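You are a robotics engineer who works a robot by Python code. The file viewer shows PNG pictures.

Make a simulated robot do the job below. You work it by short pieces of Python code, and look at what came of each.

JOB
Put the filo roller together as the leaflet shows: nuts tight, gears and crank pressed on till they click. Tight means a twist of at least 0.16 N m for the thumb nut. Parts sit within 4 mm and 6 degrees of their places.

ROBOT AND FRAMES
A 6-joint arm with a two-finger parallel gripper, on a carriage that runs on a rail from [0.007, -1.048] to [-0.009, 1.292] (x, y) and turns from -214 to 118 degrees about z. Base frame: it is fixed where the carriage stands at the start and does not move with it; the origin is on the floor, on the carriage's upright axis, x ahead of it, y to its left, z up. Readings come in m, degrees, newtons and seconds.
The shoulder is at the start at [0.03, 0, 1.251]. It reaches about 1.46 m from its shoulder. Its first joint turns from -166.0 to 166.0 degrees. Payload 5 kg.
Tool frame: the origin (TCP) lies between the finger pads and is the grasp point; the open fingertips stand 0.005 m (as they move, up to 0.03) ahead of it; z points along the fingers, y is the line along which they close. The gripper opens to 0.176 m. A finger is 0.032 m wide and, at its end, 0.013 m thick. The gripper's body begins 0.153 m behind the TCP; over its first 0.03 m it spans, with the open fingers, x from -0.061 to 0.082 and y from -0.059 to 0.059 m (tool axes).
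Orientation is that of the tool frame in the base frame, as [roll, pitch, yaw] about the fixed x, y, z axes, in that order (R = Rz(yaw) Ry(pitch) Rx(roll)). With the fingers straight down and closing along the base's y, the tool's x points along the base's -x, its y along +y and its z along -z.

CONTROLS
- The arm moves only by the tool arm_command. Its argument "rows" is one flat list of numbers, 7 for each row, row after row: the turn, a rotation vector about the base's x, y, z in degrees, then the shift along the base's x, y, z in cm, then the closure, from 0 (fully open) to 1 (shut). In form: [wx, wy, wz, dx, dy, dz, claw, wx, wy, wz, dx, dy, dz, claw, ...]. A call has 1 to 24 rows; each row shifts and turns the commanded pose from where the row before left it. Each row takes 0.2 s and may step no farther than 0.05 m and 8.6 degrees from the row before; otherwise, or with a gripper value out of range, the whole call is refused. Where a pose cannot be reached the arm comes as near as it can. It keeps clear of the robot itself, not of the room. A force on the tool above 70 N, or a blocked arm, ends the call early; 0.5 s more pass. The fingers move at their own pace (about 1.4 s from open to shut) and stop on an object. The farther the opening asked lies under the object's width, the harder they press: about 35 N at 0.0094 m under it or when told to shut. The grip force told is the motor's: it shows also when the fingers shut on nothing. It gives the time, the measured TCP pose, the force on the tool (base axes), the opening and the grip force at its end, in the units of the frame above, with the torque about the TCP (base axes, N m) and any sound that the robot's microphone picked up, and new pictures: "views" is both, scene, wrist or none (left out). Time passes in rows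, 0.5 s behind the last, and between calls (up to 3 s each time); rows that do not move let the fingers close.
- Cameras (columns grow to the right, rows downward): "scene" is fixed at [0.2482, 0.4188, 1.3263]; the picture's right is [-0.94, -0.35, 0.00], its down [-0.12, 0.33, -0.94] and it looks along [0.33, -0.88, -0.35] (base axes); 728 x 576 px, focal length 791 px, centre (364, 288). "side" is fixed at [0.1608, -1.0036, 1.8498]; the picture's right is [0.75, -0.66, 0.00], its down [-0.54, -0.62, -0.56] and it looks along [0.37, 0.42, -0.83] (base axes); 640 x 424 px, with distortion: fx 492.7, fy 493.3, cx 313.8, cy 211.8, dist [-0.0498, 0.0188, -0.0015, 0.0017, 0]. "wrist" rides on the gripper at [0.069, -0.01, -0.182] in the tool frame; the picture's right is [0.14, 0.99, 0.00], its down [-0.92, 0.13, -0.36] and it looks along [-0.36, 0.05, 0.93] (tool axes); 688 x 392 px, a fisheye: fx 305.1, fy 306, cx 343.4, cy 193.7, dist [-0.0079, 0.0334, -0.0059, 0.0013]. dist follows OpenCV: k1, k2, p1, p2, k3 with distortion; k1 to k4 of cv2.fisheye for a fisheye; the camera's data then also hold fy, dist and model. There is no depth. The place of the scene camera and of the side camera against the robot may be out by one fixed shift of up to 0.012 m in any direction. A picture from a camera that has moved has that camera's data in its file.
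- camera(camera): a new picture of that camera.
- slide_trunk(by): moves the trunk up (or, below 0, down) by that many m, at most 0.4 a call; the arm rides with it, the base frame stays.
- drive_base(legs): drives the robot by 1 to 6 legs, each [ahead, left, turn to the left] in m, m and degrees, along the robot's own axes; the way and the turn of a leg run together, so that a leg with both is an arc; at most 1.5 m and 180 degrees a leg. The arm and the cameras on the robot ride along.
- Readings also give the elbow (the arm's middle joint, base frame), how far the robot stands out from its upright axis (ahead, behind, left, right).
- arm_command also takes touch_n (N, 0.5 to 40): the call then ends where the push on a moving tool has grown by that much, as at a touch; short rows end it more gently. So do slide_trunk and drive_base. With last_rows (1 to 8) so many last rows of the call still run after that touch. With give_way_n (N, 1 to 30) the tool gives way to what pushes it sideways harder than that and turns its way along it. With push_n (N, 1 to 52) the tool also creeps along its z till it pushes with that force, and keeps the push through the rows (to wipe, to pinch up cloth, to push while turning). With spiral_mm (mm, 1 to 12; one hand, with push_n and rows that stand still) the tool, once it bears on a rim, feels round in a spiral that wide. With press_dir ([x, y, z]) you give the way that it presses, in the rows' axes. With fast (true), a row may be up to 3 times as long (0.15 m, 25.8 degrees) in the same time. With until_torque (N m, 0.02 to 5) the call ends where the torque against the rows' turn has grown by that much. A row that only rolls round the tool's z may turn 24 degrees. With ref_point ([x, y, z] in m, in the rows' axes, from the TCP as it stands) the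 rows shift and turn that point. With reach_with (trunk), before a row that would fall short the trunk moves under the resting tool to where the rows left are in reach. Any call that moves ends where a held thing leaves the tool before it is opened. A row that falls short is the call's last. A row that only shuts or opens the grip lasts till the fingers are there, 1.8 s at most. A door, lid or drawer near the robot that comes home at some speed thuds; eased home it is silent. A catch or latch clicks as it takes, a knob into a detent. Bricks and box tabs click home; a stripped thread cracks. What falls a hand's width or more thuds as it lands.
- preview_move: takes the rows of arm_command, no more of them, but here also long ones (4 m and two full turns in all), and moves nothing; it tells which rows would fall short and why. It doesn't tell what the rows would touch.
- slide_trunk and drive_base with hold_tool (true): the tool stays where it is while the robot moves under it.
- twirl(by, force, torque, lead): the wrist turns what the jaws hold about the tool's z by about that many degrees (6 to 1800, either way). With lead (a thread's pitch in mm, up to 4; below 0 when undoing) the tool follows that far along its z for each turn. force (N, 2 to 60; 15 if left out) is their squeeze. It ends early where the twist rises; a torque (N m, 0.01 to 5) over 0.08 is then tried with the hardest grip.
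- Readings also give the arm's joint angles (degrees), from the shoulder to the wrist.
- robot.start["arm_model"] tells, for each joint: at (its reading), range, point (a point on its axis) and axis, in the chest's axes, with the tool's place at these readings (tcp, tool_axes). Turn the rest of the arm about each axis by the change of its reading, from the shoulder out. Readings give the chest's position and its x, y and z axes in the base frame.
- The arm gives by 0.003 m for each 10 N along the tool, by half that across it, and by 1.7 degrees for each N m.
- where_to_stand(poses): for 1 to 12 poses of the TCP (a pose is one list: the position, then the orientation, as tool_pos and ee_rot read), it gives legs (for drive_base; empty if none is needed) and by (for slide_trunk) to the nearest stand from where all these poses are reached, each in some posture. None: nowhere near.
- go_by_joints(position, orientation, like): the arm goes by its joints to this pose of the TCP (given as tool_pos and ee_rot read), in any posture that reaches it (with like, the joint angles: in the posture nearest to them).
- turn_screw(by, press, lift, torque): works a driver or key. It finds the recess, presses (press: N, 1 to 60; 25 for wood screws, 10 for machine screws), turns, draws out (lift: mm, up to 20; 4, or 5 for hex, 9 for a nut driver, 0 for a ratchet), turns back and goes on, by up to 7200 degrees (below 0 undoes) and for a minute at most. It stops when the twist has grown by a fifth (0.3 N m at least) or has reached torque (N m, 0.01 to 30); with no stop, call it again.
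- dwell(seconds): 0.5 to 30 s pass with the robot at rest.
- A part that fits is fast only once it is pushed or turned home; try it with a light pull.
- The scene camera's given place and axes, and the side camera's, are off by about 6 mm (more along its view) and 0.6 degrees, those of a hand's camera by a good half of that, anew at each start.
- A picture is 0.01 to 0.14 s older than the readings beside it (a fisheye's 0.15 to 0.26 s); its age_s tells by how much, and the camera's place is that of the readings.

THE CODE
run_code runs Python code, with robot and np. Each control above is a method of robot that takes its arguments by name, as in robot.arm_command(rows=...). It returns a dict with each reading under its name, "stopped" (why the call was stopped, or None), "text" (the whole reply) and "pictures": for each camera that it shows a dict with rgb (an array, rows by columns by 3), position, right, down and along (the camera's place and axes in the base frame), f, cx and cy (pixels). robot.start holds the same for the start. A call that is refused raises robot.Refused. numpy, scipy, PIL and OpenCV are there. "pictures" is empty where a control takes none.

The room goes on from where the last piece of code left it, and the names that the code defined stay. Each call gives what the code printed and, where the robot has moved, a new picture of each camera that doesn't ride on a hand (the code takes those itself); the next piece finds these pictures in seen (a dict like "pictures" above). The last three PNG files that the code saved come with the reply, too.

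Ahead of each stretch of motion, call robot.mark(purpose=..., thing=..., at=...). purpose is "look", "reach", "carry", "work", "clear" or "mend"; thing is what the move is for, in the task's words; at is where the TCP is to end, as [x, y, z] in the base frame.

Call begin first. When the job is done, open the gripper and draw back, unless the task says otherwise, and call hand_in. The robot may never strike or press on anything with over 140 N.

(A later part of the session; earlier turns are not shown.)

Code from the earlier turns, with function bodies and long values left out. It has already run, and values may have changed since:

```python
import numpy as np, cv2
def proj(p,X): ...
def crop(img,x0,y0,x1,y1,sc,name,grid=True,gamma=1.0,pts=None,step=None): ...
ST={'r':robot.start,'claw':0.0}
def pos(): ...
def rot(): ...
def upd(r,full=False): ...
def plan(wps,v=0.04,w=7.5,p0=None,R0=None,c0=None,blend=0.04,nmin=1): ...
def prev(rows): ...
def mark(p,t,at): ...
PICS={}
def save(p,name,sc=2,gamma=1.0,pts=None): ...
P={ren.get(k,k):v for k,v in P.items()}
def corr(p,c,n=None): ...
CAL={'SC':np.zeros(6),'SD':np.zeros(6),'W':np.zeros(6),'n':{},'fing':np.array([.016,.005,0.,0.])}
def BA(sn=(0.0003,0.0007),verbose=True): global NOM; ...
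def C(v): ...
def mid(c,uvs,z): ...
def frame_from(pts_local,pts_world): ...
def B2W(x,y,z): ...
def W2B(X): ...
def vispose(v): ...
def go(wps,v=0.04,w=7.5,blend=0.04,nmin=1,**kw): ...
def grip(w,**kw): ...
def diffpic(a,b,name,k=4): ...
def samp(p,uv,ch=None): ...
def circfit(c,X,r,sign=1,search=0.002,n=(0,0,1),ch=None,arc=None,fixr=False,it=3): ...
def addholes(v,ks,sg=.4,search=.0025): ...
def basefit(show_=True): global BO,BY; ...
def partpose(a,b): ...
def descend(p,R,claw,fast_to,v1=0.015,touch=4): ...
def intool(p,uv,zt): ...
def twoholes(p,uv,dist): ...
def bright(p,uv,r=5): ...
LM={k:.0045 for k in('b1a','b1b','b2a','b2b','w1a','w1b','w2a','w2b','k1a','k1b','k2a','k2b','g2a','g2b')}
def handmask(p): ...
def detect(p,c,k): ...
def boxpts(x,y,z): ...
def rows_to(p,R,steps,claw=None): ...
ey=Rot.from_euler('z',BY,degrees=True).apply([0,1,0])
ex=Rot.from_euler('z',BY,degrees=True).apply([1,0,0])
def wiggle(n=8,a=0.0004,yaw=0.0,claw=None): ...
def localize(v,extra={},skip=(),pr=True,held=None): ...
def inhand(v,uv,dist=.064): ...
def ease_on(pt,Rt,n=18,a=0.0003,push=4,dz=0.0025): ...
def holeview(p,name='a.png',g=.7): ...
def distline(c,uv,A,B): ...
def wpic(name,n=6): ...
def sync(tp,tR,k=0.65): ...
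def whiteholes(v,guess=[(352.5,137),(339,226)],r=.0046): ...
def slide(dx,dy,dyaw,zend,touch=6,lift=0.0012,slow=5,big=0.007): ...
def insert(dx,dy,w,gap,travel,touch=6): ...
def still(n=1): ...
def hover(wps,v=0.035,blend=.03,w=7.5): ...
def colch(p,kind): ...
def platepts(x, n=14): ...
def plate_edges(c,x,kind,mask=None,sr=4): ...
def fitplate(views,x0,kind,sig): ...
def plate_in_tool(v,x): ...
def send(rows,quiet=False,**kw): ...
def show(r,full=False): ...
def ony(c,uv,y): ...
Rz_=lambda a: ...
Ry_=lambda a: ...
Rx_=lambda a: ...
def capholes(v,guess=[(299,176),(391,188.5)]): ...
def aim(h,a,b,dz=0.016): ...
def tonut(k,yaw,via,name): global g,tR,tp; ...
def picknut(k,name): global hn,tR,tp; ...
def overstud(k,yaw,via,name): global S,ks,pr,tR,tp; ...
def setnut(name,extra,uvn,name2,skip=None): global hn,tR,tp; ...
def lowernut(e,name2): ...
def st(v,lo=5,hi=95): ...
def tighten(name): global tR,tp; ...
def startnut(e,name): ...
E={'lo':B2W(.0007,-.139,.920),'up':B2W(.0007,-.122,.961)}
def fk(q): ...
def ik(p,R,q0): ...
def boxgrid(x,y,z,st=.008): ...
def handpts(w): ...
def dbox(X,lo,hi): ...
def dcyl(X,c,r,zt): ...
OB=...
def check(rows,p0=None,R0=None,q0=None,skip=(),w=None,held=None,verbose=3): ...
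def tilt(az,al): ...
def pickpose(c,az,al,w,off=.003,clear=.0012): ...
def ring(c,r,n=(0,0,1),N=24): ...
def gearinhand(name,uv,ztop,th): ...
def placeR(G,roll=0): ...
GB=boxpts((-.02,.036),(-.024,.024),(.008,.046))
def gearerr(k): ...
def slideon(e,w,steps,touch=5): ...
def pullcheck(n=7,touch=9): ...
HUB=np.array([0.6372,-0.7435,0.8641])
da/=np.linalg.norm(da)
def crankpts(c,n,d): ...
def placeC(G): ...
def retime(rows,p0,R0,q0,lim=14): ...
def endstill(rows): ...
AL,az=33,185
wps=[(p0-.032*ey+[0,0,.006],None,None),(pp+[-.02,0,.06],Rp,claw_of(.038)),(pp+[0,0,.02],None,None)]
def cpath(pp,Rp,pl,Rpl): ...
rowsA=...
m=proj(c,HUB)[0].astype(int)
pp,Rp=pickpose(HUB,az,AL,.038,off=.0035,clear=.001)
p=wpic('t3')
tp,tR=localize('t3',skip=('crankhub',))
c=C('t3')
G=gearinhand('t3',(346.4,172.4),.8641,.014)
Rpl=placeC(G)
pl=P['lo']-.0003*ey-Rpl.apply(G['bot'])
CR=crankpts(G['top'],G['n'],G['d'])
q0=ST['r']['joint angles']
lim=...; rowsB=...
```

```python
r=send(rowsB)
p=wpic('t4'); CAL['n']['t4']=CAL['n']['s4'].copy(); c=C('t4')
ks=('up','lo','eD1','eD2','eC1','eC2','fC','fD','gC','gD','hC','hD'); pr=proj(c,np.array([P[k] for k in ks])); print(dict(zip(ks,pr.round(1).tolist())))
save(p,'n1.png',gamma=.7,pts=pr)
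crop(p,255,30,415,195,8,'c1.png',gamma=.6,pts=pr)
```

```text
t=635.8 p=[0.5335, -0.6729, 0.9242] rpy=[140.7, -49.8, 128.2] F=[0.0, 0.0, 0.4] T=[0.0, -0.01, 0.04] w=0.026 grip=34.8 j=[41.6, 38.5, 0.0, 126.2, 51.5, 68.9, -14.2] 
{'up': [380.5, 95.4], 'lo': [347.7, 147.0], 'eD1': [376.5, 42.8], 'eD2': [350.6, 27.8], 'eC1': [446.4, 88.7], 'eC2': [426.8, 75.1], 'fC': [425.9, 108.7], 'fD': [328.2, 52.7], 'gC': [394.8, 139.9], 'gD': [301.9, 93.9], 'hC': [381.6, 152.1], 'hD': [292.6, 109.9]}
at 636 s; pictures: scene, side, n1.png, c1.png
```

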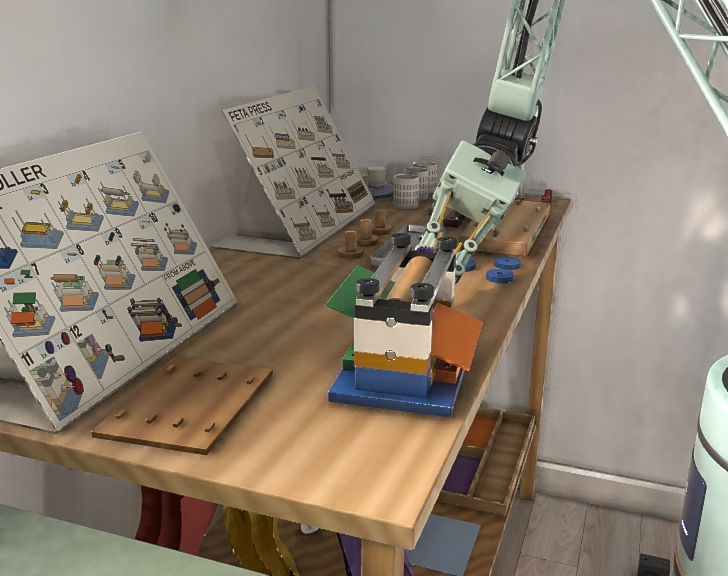

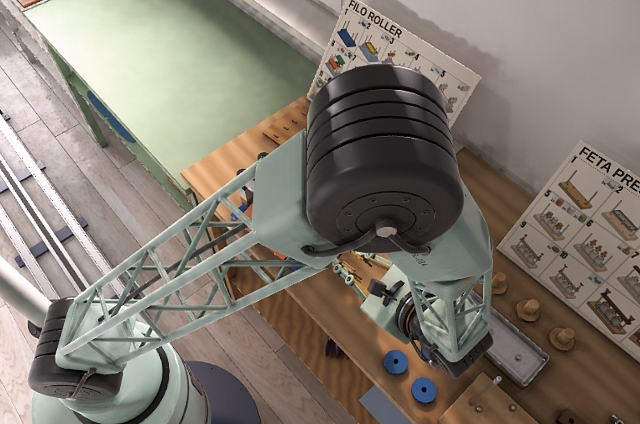

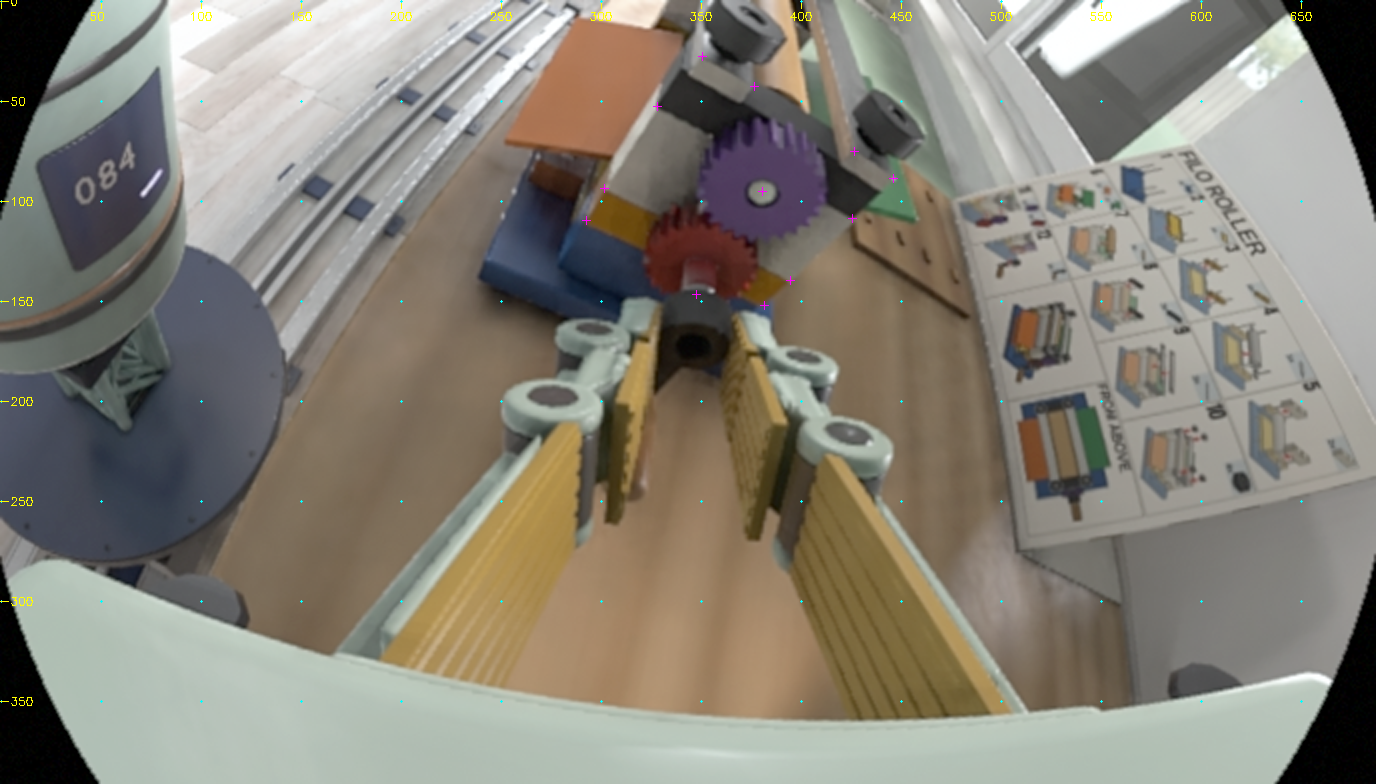

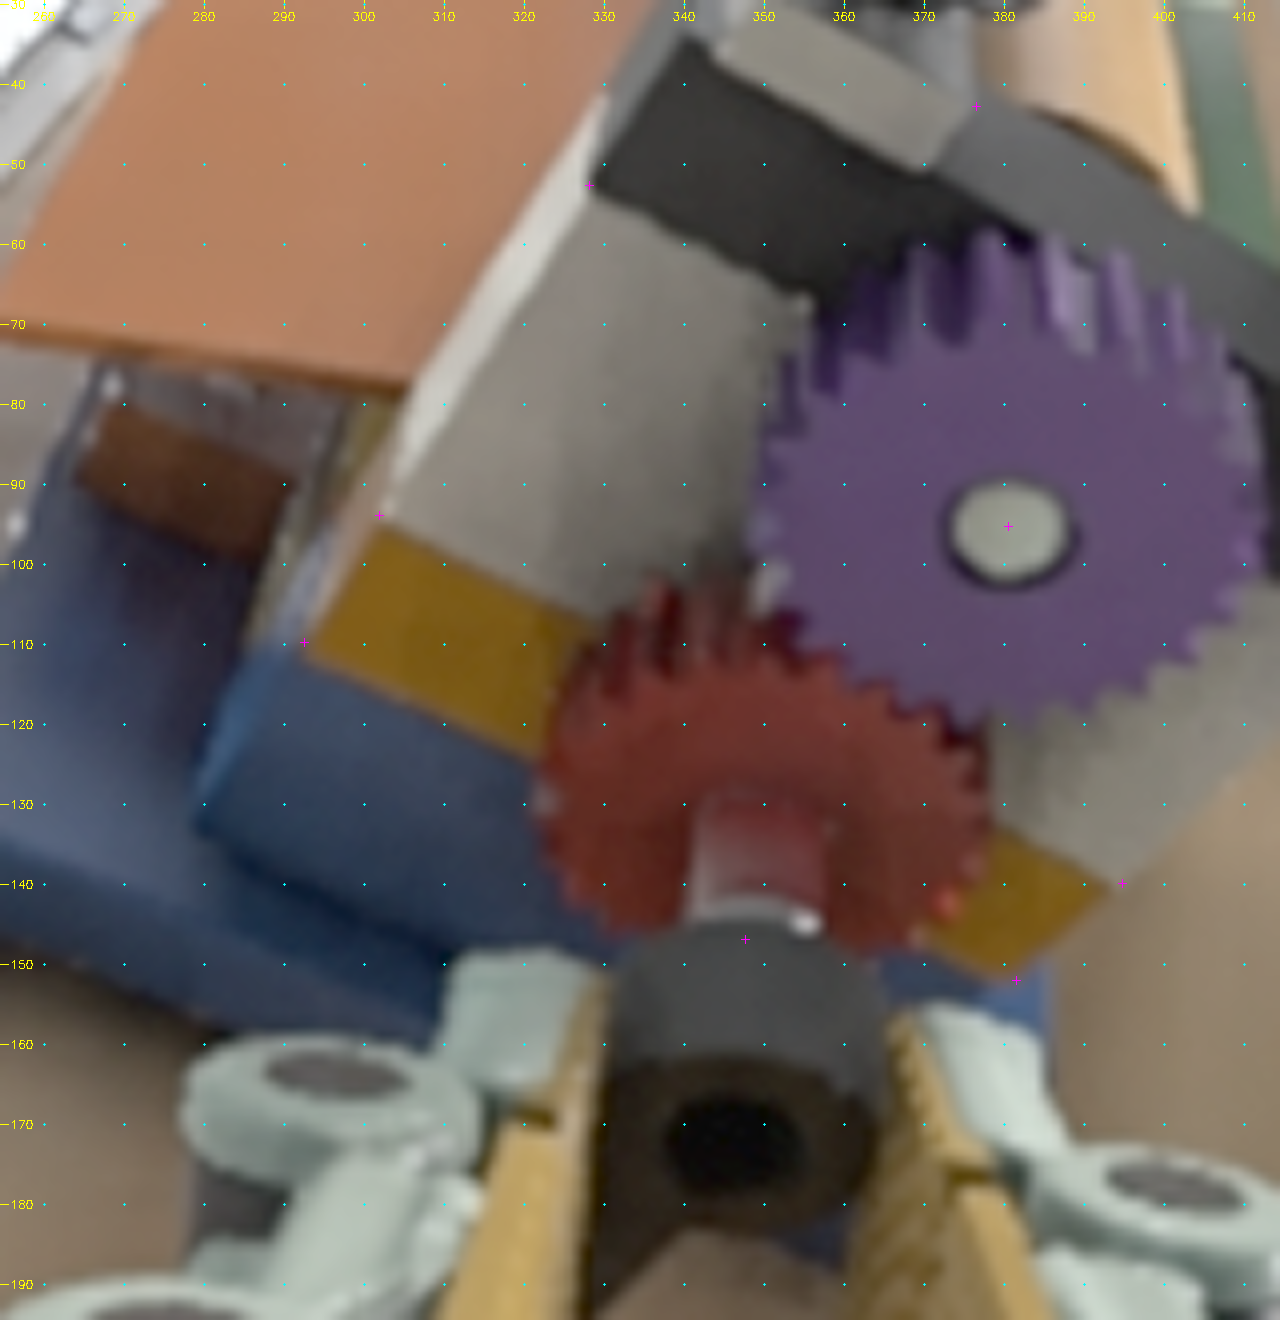

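```python
tp,tR=localize('t4',extra={'fD':(328.3,53.3,.3),'gD':(302.0,94.5,.3),'hD':(292.3,111,.5),'gC':(393.8,140.7,.4),'hC':(380.6,152.6,.5),'up':(380.6,95.8,.6),'lo':(348.4,148.4,.7)},held=GB)
e,w=gearerr('lo'); print('arm direction',tR.apply(G['d']))
mark('work','crank',pl+.015*ey)
gap=e@ey
r=slideon(e,w,[(gap-.0012)/2]*2+[.001,.001,.001,.0015,.0015,.002,.002,.002,.0015,.001,.001,.001,.001,.001])
p=wpic('t5'); CAL['n']['t5']=CAL['n']['t4'].copy(); c=C('t5'); pr=proj(c,np.array([P[k] for k in ks])); print(dict(zip(ks,pr.round(1).tolist())))
crop(p,265,40,425,195,8,'c1.png',gamma=.6,pts=pr)
```

```text
t4 lm 7 rms 0.46 {'gC': [0.9, -0.2], 'hC': [0.9, 0.1]} n [ 1.2 -1.3 -0.7 -0.1 -1.6 -0.6]
   tcp [ 0.5361 -0.675   0.9237] base [-0.0002 -0.1816  0.9237] rpy [140.6  -49.69 128.18] vis-est mm [ 1.7 -1.2 -1.3] [-0.29 -0.36 -0.08]
err x,y,z mm [-1.62  7.7   1.52] turn [0.32 0.03 0.08]
arm direction [ 0.0062 -0.005  -1.    ]
t=639.5 p=[0.5294, -0.6495, 0.9246] rpy=[140.7, -50.1, 128.1] F=[1.1, -3.1, -1.6] T=[-0.06, -0.01, 0.04] w=0.026 grip=34.6 j=[40.1, 38.0, 0.0, 128.4, 53.4, 67.9, -15.3] 
   > heard: snap
{'up': [383.7, 119.7], 'lo': [348.2, 174.2], 'eD1': [379.6, 62.6], 'eD2': [351.1, 46.5], 'eC1': [454.3, 110.8], 'eC2': [433.7, 96.8], 'fC': [431.7, 131.1], 'fD': [326.7, 72.8], 'gC': [398.0, 162.4], 'gD': [298.7, 115.8], 'hC': [383.8, 174.4], 'hD': [289.0, 132.0]}
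at 640 s; pictures: scene, side, c1.png
```

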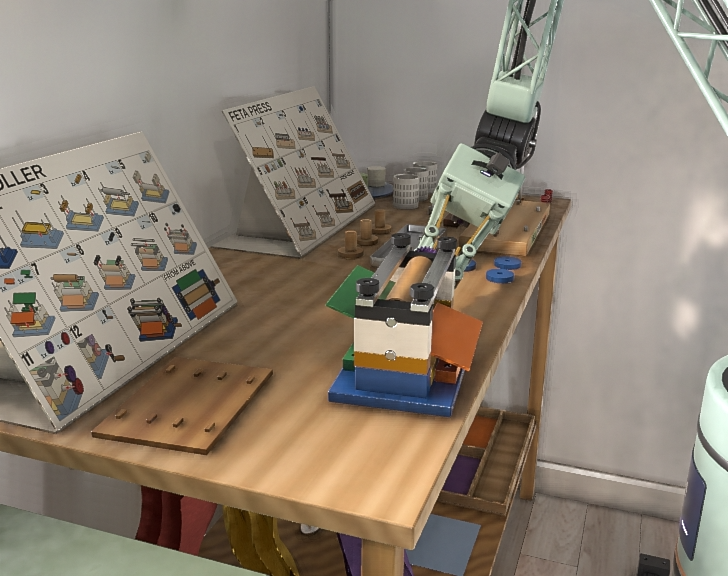

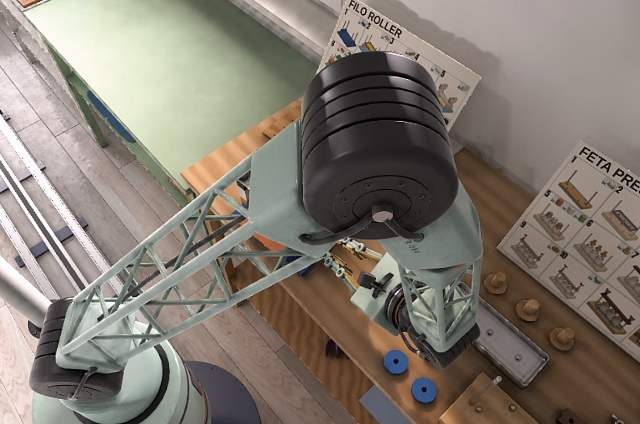

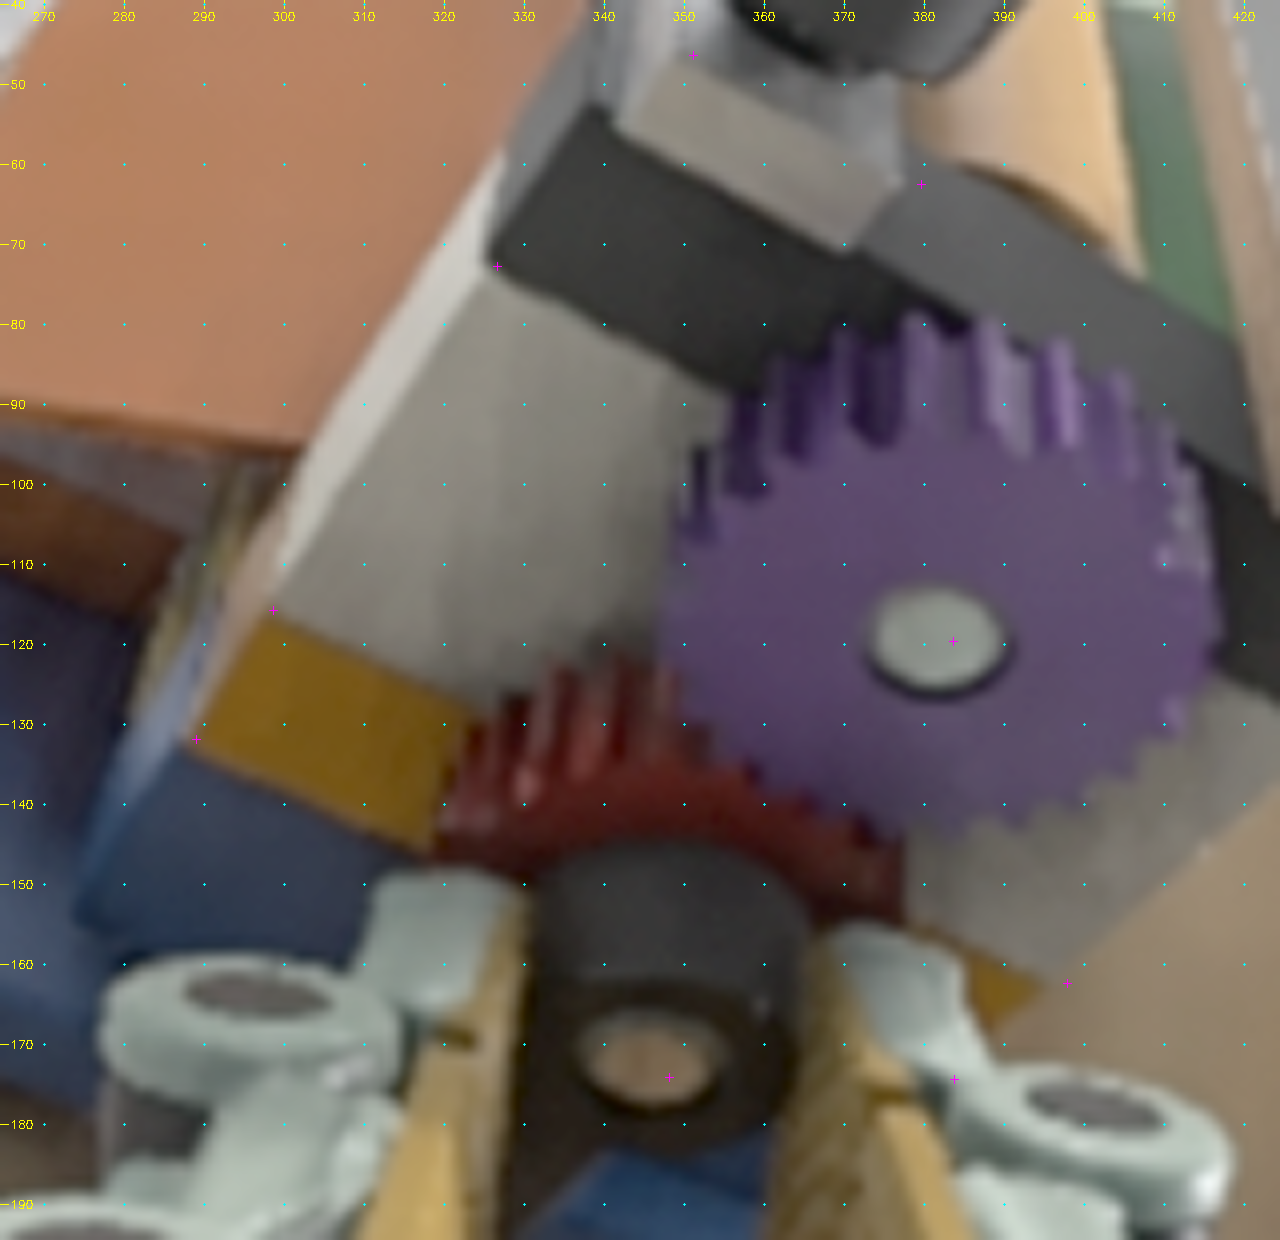

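```python
r=pullcheck(n=6)
p=wpic('t6'); CAL['n']['t6']=CAL['n']['t4'].copy(); c=C('t6'); pr=proj(c,np.array([P[k] for k in ks])); print(dict(zip(ks,pr.round(1).tolist())))
crop(p,265,40,425,195,8,'c1.png',gamma=.6,pts=pr)
```

```text
t=641.0 p=[0.5304, -0.6518, 0.9246] rpy=[140.7, -50.1, 128.1] F=[-0.8, 7.9, -1.4] T=[-0.06, -0.04, -0.01] w=0.026 grip=34.4 j=[40.3, 38.0, 0.0, 128.2, 53.2, 68.0, -15.2] 
   > heard: pop
moved back mm 2.4
{'up': [381.5, 118.0], 'lo': [346.2, 172.3], 'eD1': [377.5, 61.3], 'eD2': [349.2, 45.2], 'eC1': [451.9, 109.4], 'eC2': [431.3, 95.4], 'fC': [429.5, 129.7], 'fD': [325.0, 71.5], 'gC': [396.0, 161.0], 'gD': [297.3, 114.2], 'hC': [382.0, 173.0], 'hD': [287.7, 130.4]}
at 641 s; pictures: scene, side, c1.png
```

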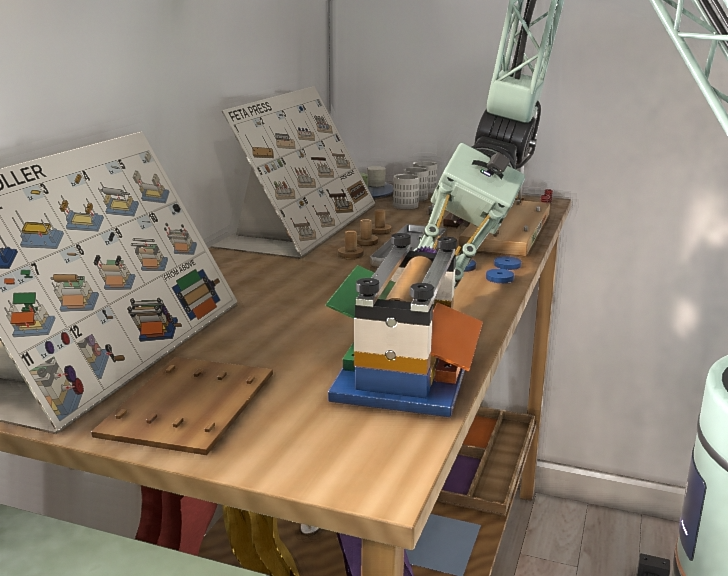

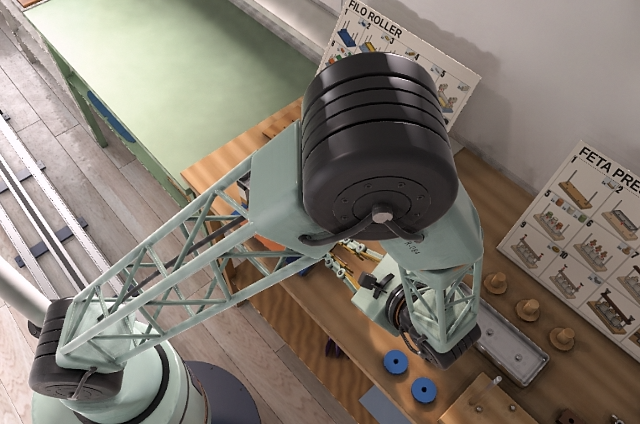

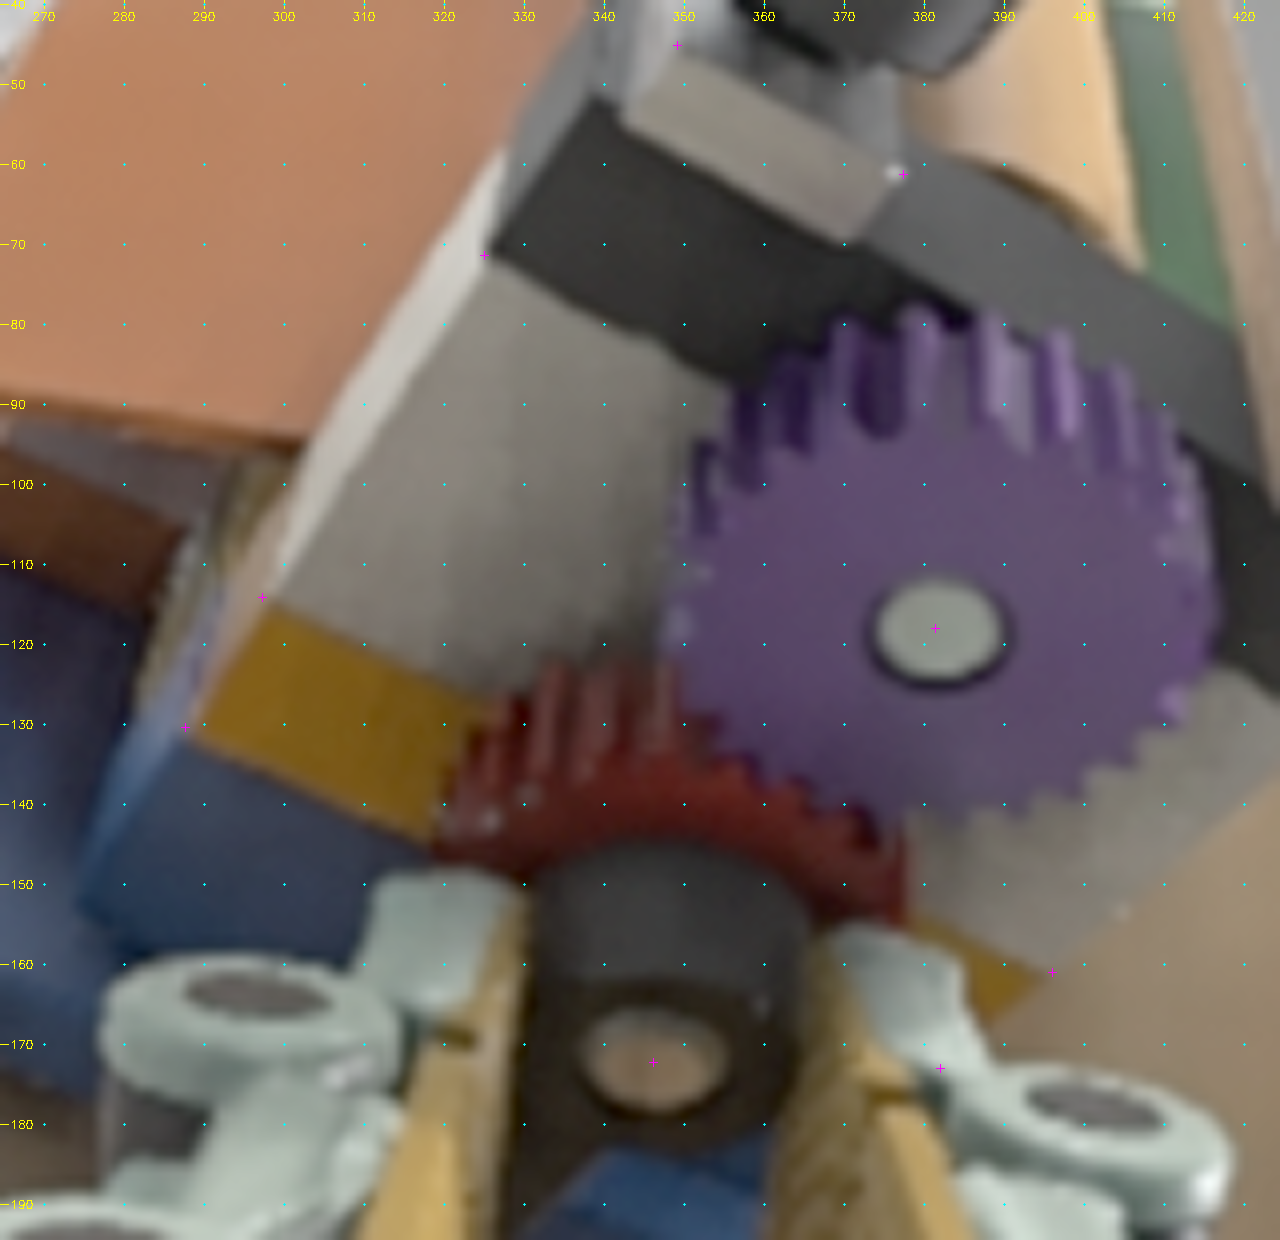

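```python
r=robot.dwell(seconds=0.6); upd(r)
p=wpic('t7'); crop(p,305,110,395,195,12,'c1.png',gamma=.6); crop(PICS['t5'],305,110,395,195,12,'c2.png',gamma=.6)
```

```text
t=641.6 p=[0.5314, -0.655, 0.9259] rpy=[140.6, -50.2, 128.3] F=[-0.4, -0.2, 0.0] T=[0.0, -0.01, -0.03] w=0.026 grip=34.7 j=[40.5, 38.1, 0.0, 127.9, 52.9, 68.3, -15.1] 
   > mean force: [0.1, -0.23, -0.68]
at 642 s; pictures: scene, side, c1.png, c2.png
```

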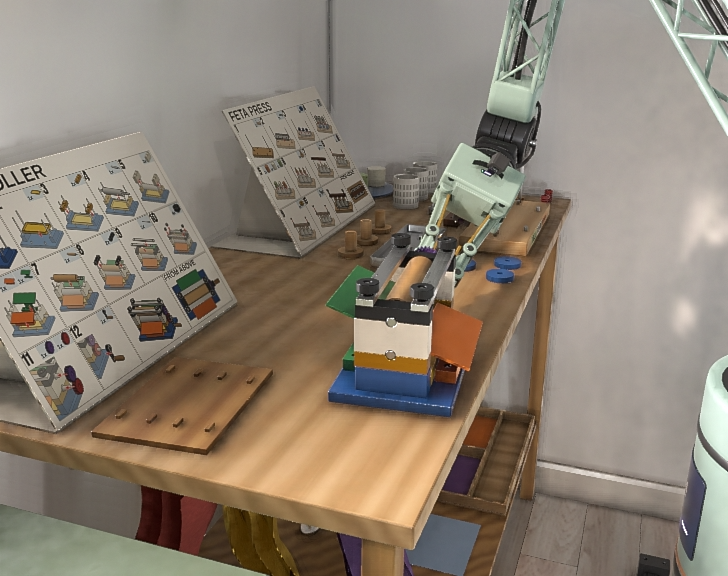

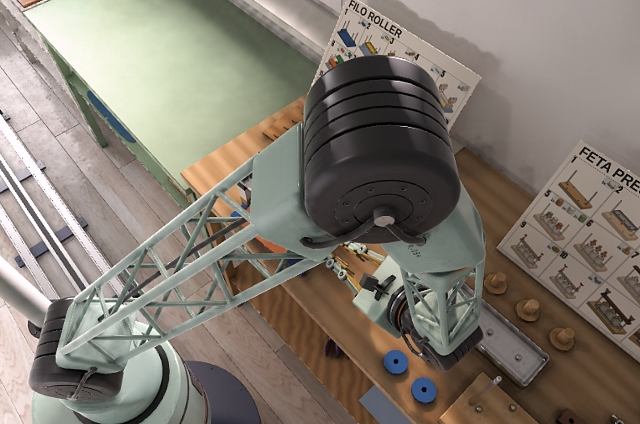

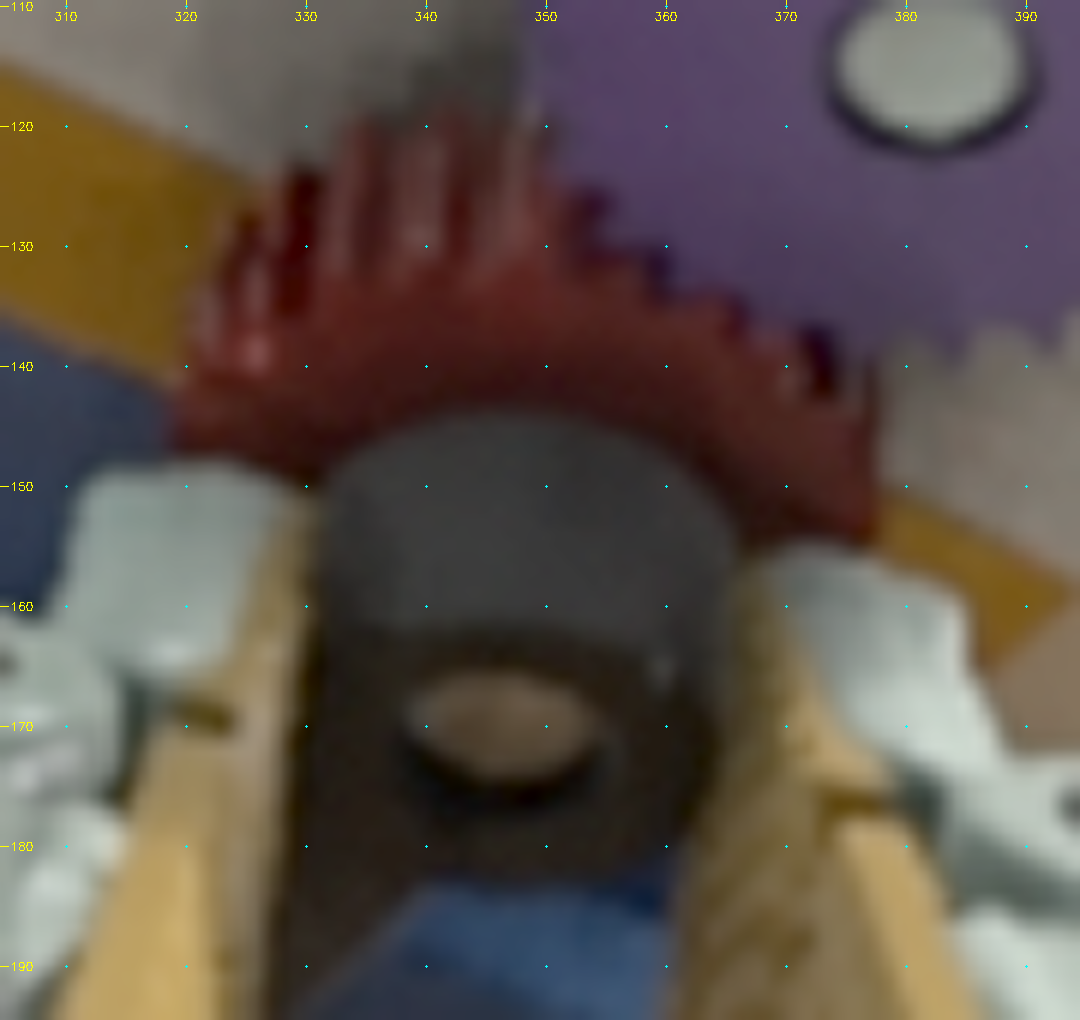

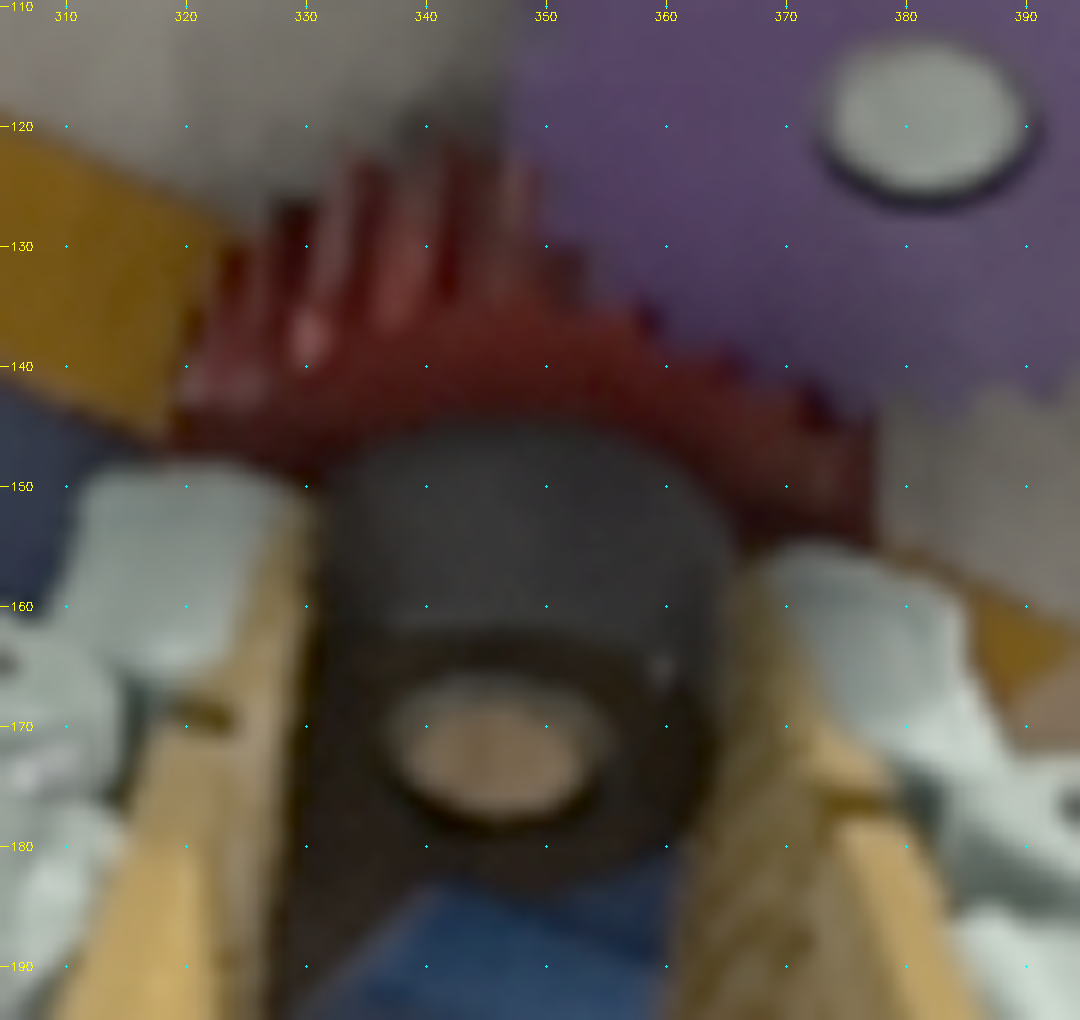

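```python
print(pos(), ST)
print(ex,ey,pl,P['lo'])
v=wpic('c_now')
```

```text
[ 0.5314 -0.655   0.9259] {'r': {'stopped': None, 'text': 'time: 641.6\ntool_pos: [0.5314, -0.655, 0.9259]\nee_rot: [140.6, -50.2, 128.3]\ncontact_force: [-0.4, -0.2, 0.0]\nmean force: [0.1, -0.23, -0.68]\ntorque: [0.0, -0.01, -0.03]\nwidth: 0.026\ngrip_force: 34.7\njoint angles: [40.5, 38.1, 0.0, 127.9, 52.9, 68.3, -15.1]\nelbow: [0.3679, -0.8391, 1.5338]\ntrunk travel left (down, up): [-0.019, 0.331]\nrobot x, y, heading: [0.0026, -0.5596, 0.1]\nstands out: [0.575, 0.247, 2.081, 0.72]\nchest position: [0.0043, -0.5595, 1.0522]\nchest axes: [[1.0, 0.006, 0.0], [-0.006, 1.0, 0.0], [0.0, 0.0, 1.0]]', 'time': 641.6, 'tool_pos': [0.5314, -0.655, 0.9259], 'ee_rot': [140.6, -50.2, 128.3], 'contact_force': [-0.4, -0.2, 0.0], 'mean force': [0.1, -0.23, -0.68], 'torque': [0.0, -0.01, -0.03], 'width': 0.026, 'grip_force': 34.7, 'joint angles': [40.5, 38.1, 0.0, 127.9, 52.9, 68.3, -15.1], 'elbow': [0.3679, -0.8391, 1.5338], 'trunk travel left (down, up)': [-0.019, 0.331], 'robot x, y, heading': [0.0026, -0.5596, 0.1], 'stands out': [0.575, 0.247, 2.081, 0.72], 'chest position': [0.0043, -0.5595, 1.0522], 'chest axes': [[1.0, 0.006, 0.0], [-0.006, 1.0, 0.0], [0.0, 0.0, 1.0]], 'pictures': {}}, 'claw': 1.0, 'p': array([ 0.5308, -0.6551,  0.9265]), 'R': Rotation.from_matrix(array([[-0.3959,  0.9091,  0.1295],
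                            [ 0.5008,  0.0955,  0.8603],
                            [ 0.7697,  0.4054, -0.4931]]))}
[0.9944 0.106  0.    ] [-0.106   0.9944  0.    ] [ 0.5338 -0.6678  0.925 ] [ 0.533  -0.6337  0.9188]
at 642 s; pictures: none, as the robot has not moved
```

```python
v=PICS['c_now']
print(v.keys())
save(v['rgb'],'w_full.png') if False else None
from PIL import Image
im=np.clip(v['rgb'],0,255).astype(np.uint8)
Image.fromarray(im).resize((1376,784),Image.LANCZOS).save('w_full.png')
Image.fromarray(im[120:260,270:430]).resize((1120,980),Image.BICUBIC).save('w_crop.png')
print({k:(np.round(x,4) if not hasattr(x,'as_matrix') else x) for k,x in G.items()})
tp,tR=pos(),rot(); gearerr('lo')
```

```text
dict_keys(['position', 'right', 'down', 'along', 'f', 'cx', 'cy', 'fy', 'dist', 'model', 'age_s', 'rgb', 'sd', 'tp', 'tR', 'w'])
{'top': array([0.005 , 0.0001, 0.0203]), 'n': array([-0.5433,  0.0006, -0.8395]), 'bot': array([0.0127, 0.0001, 0.032 ]), 'th': np.float64(0.014), 'd': array([-0.7676, -0.4054,  0.4964])}
err x,y,z mm [  1.04 -12.73  -0.96] turn [-0.11 -0.01 -0.05]
at 642 s; pictures: w_full.png, w_crop.png
```

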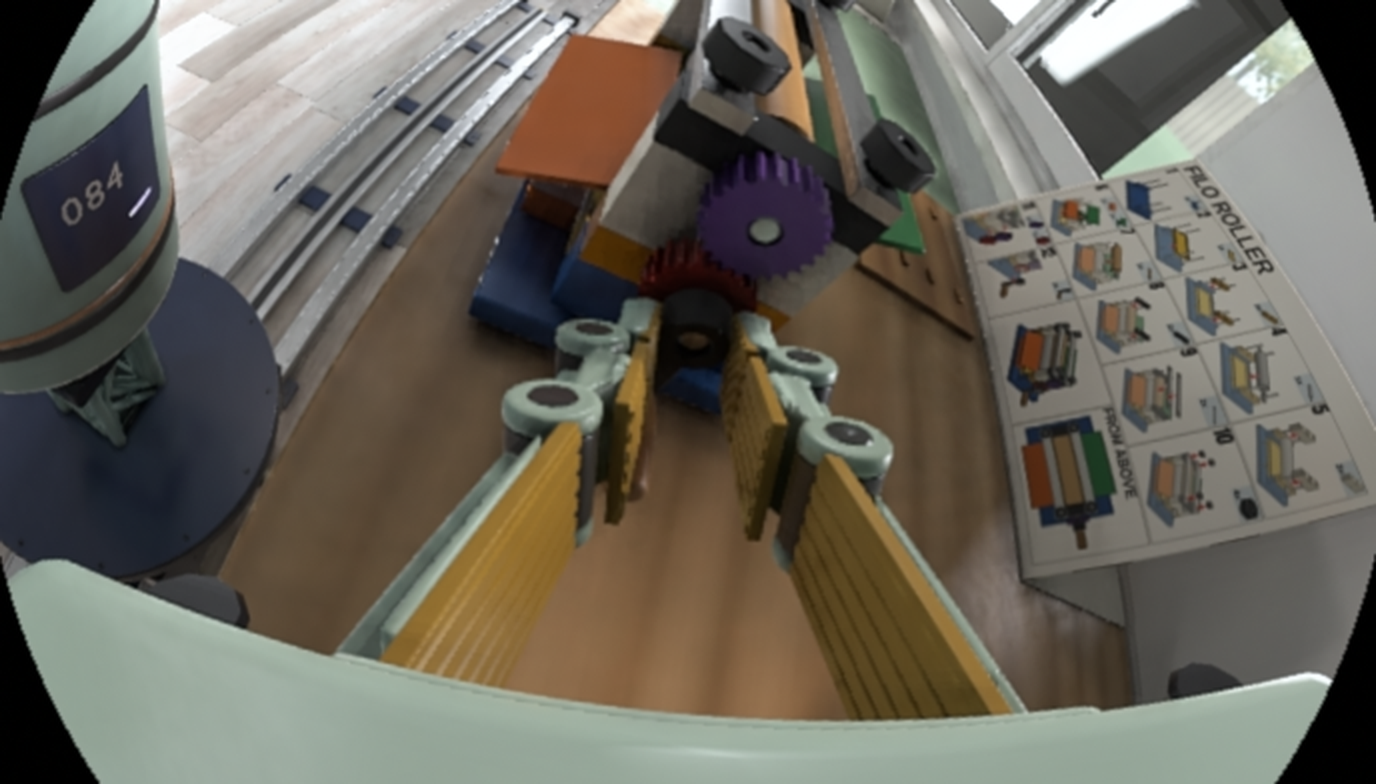

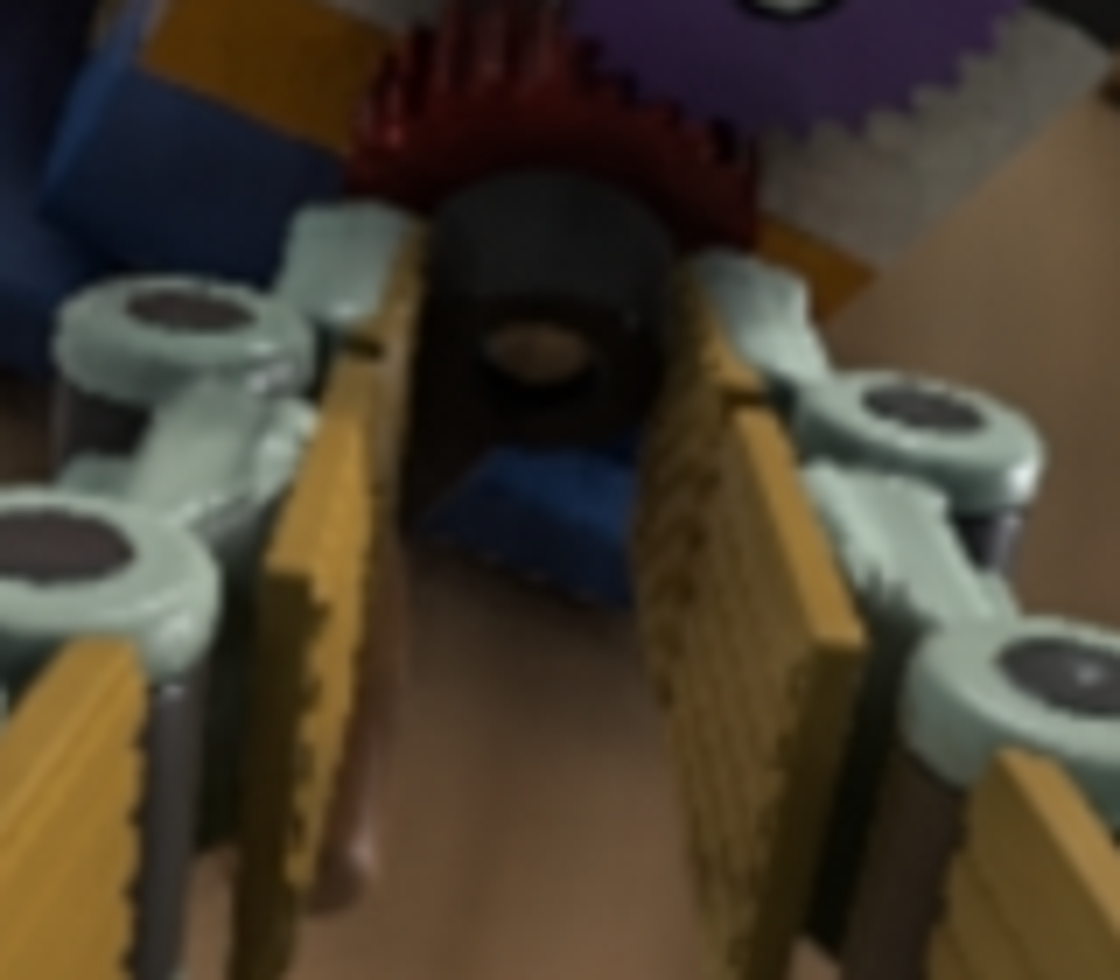

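```python
ST['p']=pos(); ST['R']=rot()
p_back0=pos()
tgt=pos()-0.0145*ey
rows=[np.r_[0,0,0,-100*s*ey,1.0] for s in (0.002,0.004,0.004,0.003,0.0015)]
check(rows,w=0.026,skip=())
mark('mend','crank',tgt)
r=send(rows,touch_n=8)
tp,tR=pos(),rot(); gearerr('lo')
v=wpic('c_back')
crop(v,270,120,430,260,6,'w_crop.png',gamma=0.7)
```

```text
close: {'fing-loshaft': (4, 2), 'fing-logear': (6, 0), 'fing-upgear': (8, 0), 'arm-rod1': (18, 4), 'fing-core': (21, 0), 'body-rod1': (22, 4), 'fing-upshaft': (24, 0)}
5 rows; max joint step [0. 0. 0. 0. 0. 0. 0.] min [ 40.  38.   0. 127.  52.  68. -15.] max [ 41.  38.   0. 128.  53.  69. -14.] end [ 41.  38.   0. 127.  52.  69. -14.]
t=643.0 p=[0.5326, -0.6688, 0.9248] rpy=[140.6, -50.2, 128.3] F=[0.0, 0.4, -0.6] T=[0.02, -0.02, 0.05] w=0.026 grip=34.8 j=[41.4, 38.5, 0.0, 126.6, 51.8, 69.0, -14.4] 
err x,y,z mm [1.31 1.12 0.14] turn [-0.11 -0.01 -0.05]
at 643 s; pictures: scene, side, w_crop.png
```

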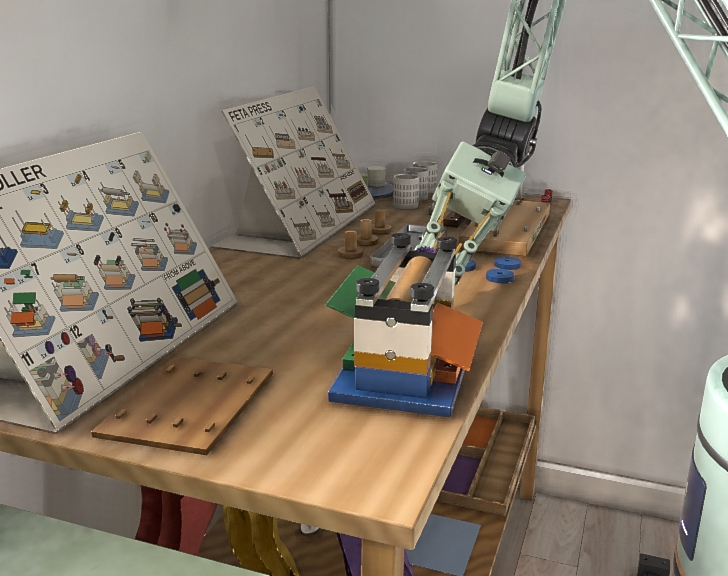

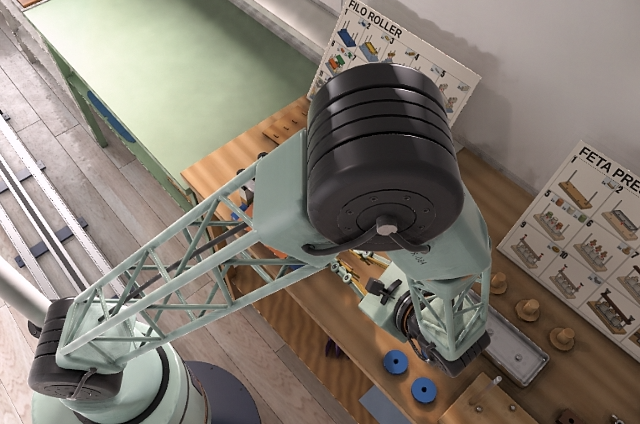

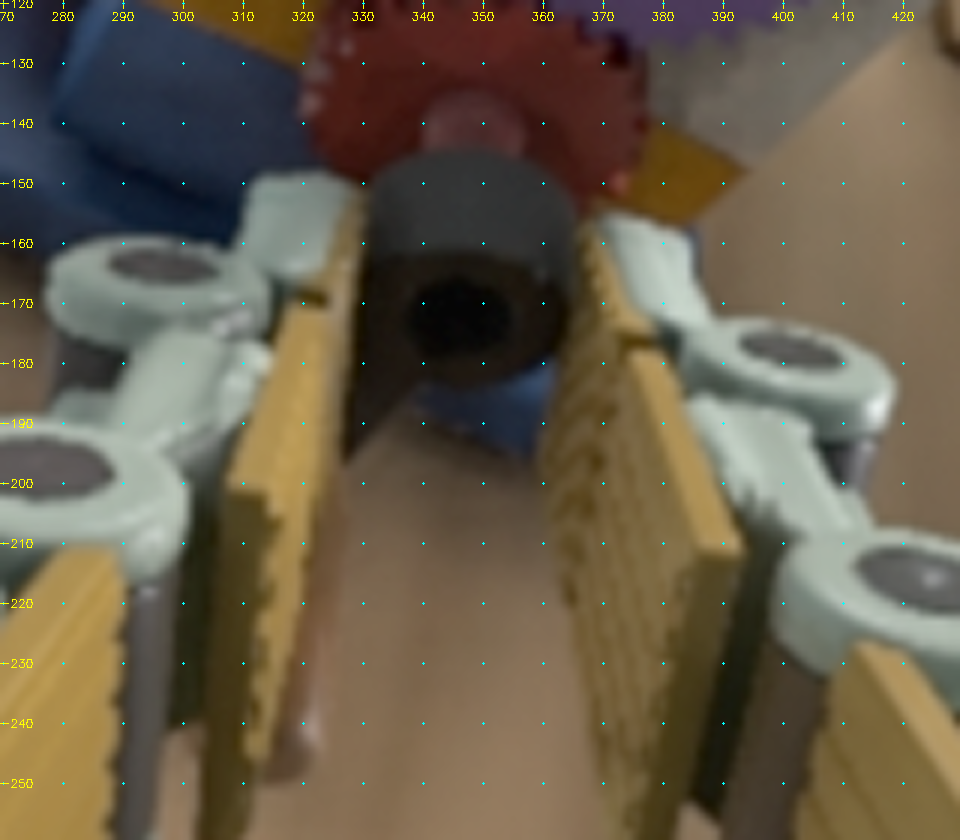

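```python
mark('mend','crank',[0.5294,-0.6495,0.9246])
r=slideon(np.array([0.0002,0,0.0]),np.zeros(3),[0.003,0.004,0.004,0.003,0.002,0.0015,0.001,0.001,0.001,0.001,0.001],touch=7)
print(r['text'])
tp,tR=pos(),rot(); gearerr('lo')
v=wpic('c_on2')
crop(v,270,120,430,260,6,'w_crop.png',gamma=0.7)
```

```text
t=645.6 p=[0.5302, -0.6473, 0.9256] rpy=[140.6, -50.1, 128.1] F=[1.3, -4.9, -2.6] T=[-0.11, -0.01, 0.0] w=0.026 grip=34.2 j=[40.0, 37.9, 0.0, 128.6, 53.5, 67.8, -15.4] 
   > heard: snap
time: 645.6
tool_pos: [0.5302, -0.6473, 0.9256]
ee_rot: [140.6, -50.1, 128.1]
contact_force: [1.3, -4.9, -2.6]
torque: [-0.11, -0.01, 0.0]
width: 0.026
grip_force: 34.2
joint angles: [40.0, 37.9, 0.0, 128.6, 53.5, 67.8, -15.4]
elbow: [0.3687, -0.8383, 1.5367]
joints allow a turn about the tool's z of: [180.0, -150.0]
trunk travel left (down, up): [-0.019, 0.331]
robot x, y, heading: [0.0026, -0.5595, 0.1]
stands out: [0.574, 0.247, 2.081, 0.72]
chest position: [0.0044, -0.5596, 1.0522]
chest axes: [[1.0, 0.006, -0.0001], [-0.006, 1.0, 0.0002], [0.0001, -0.0002, 1.0]]
heard: snap
err x,y,z mm [  1.3  -20.5   -0.61] turn [-0.02 -0.    0.15]
at 646 s; pictures: scene, side, w_crop.png
```

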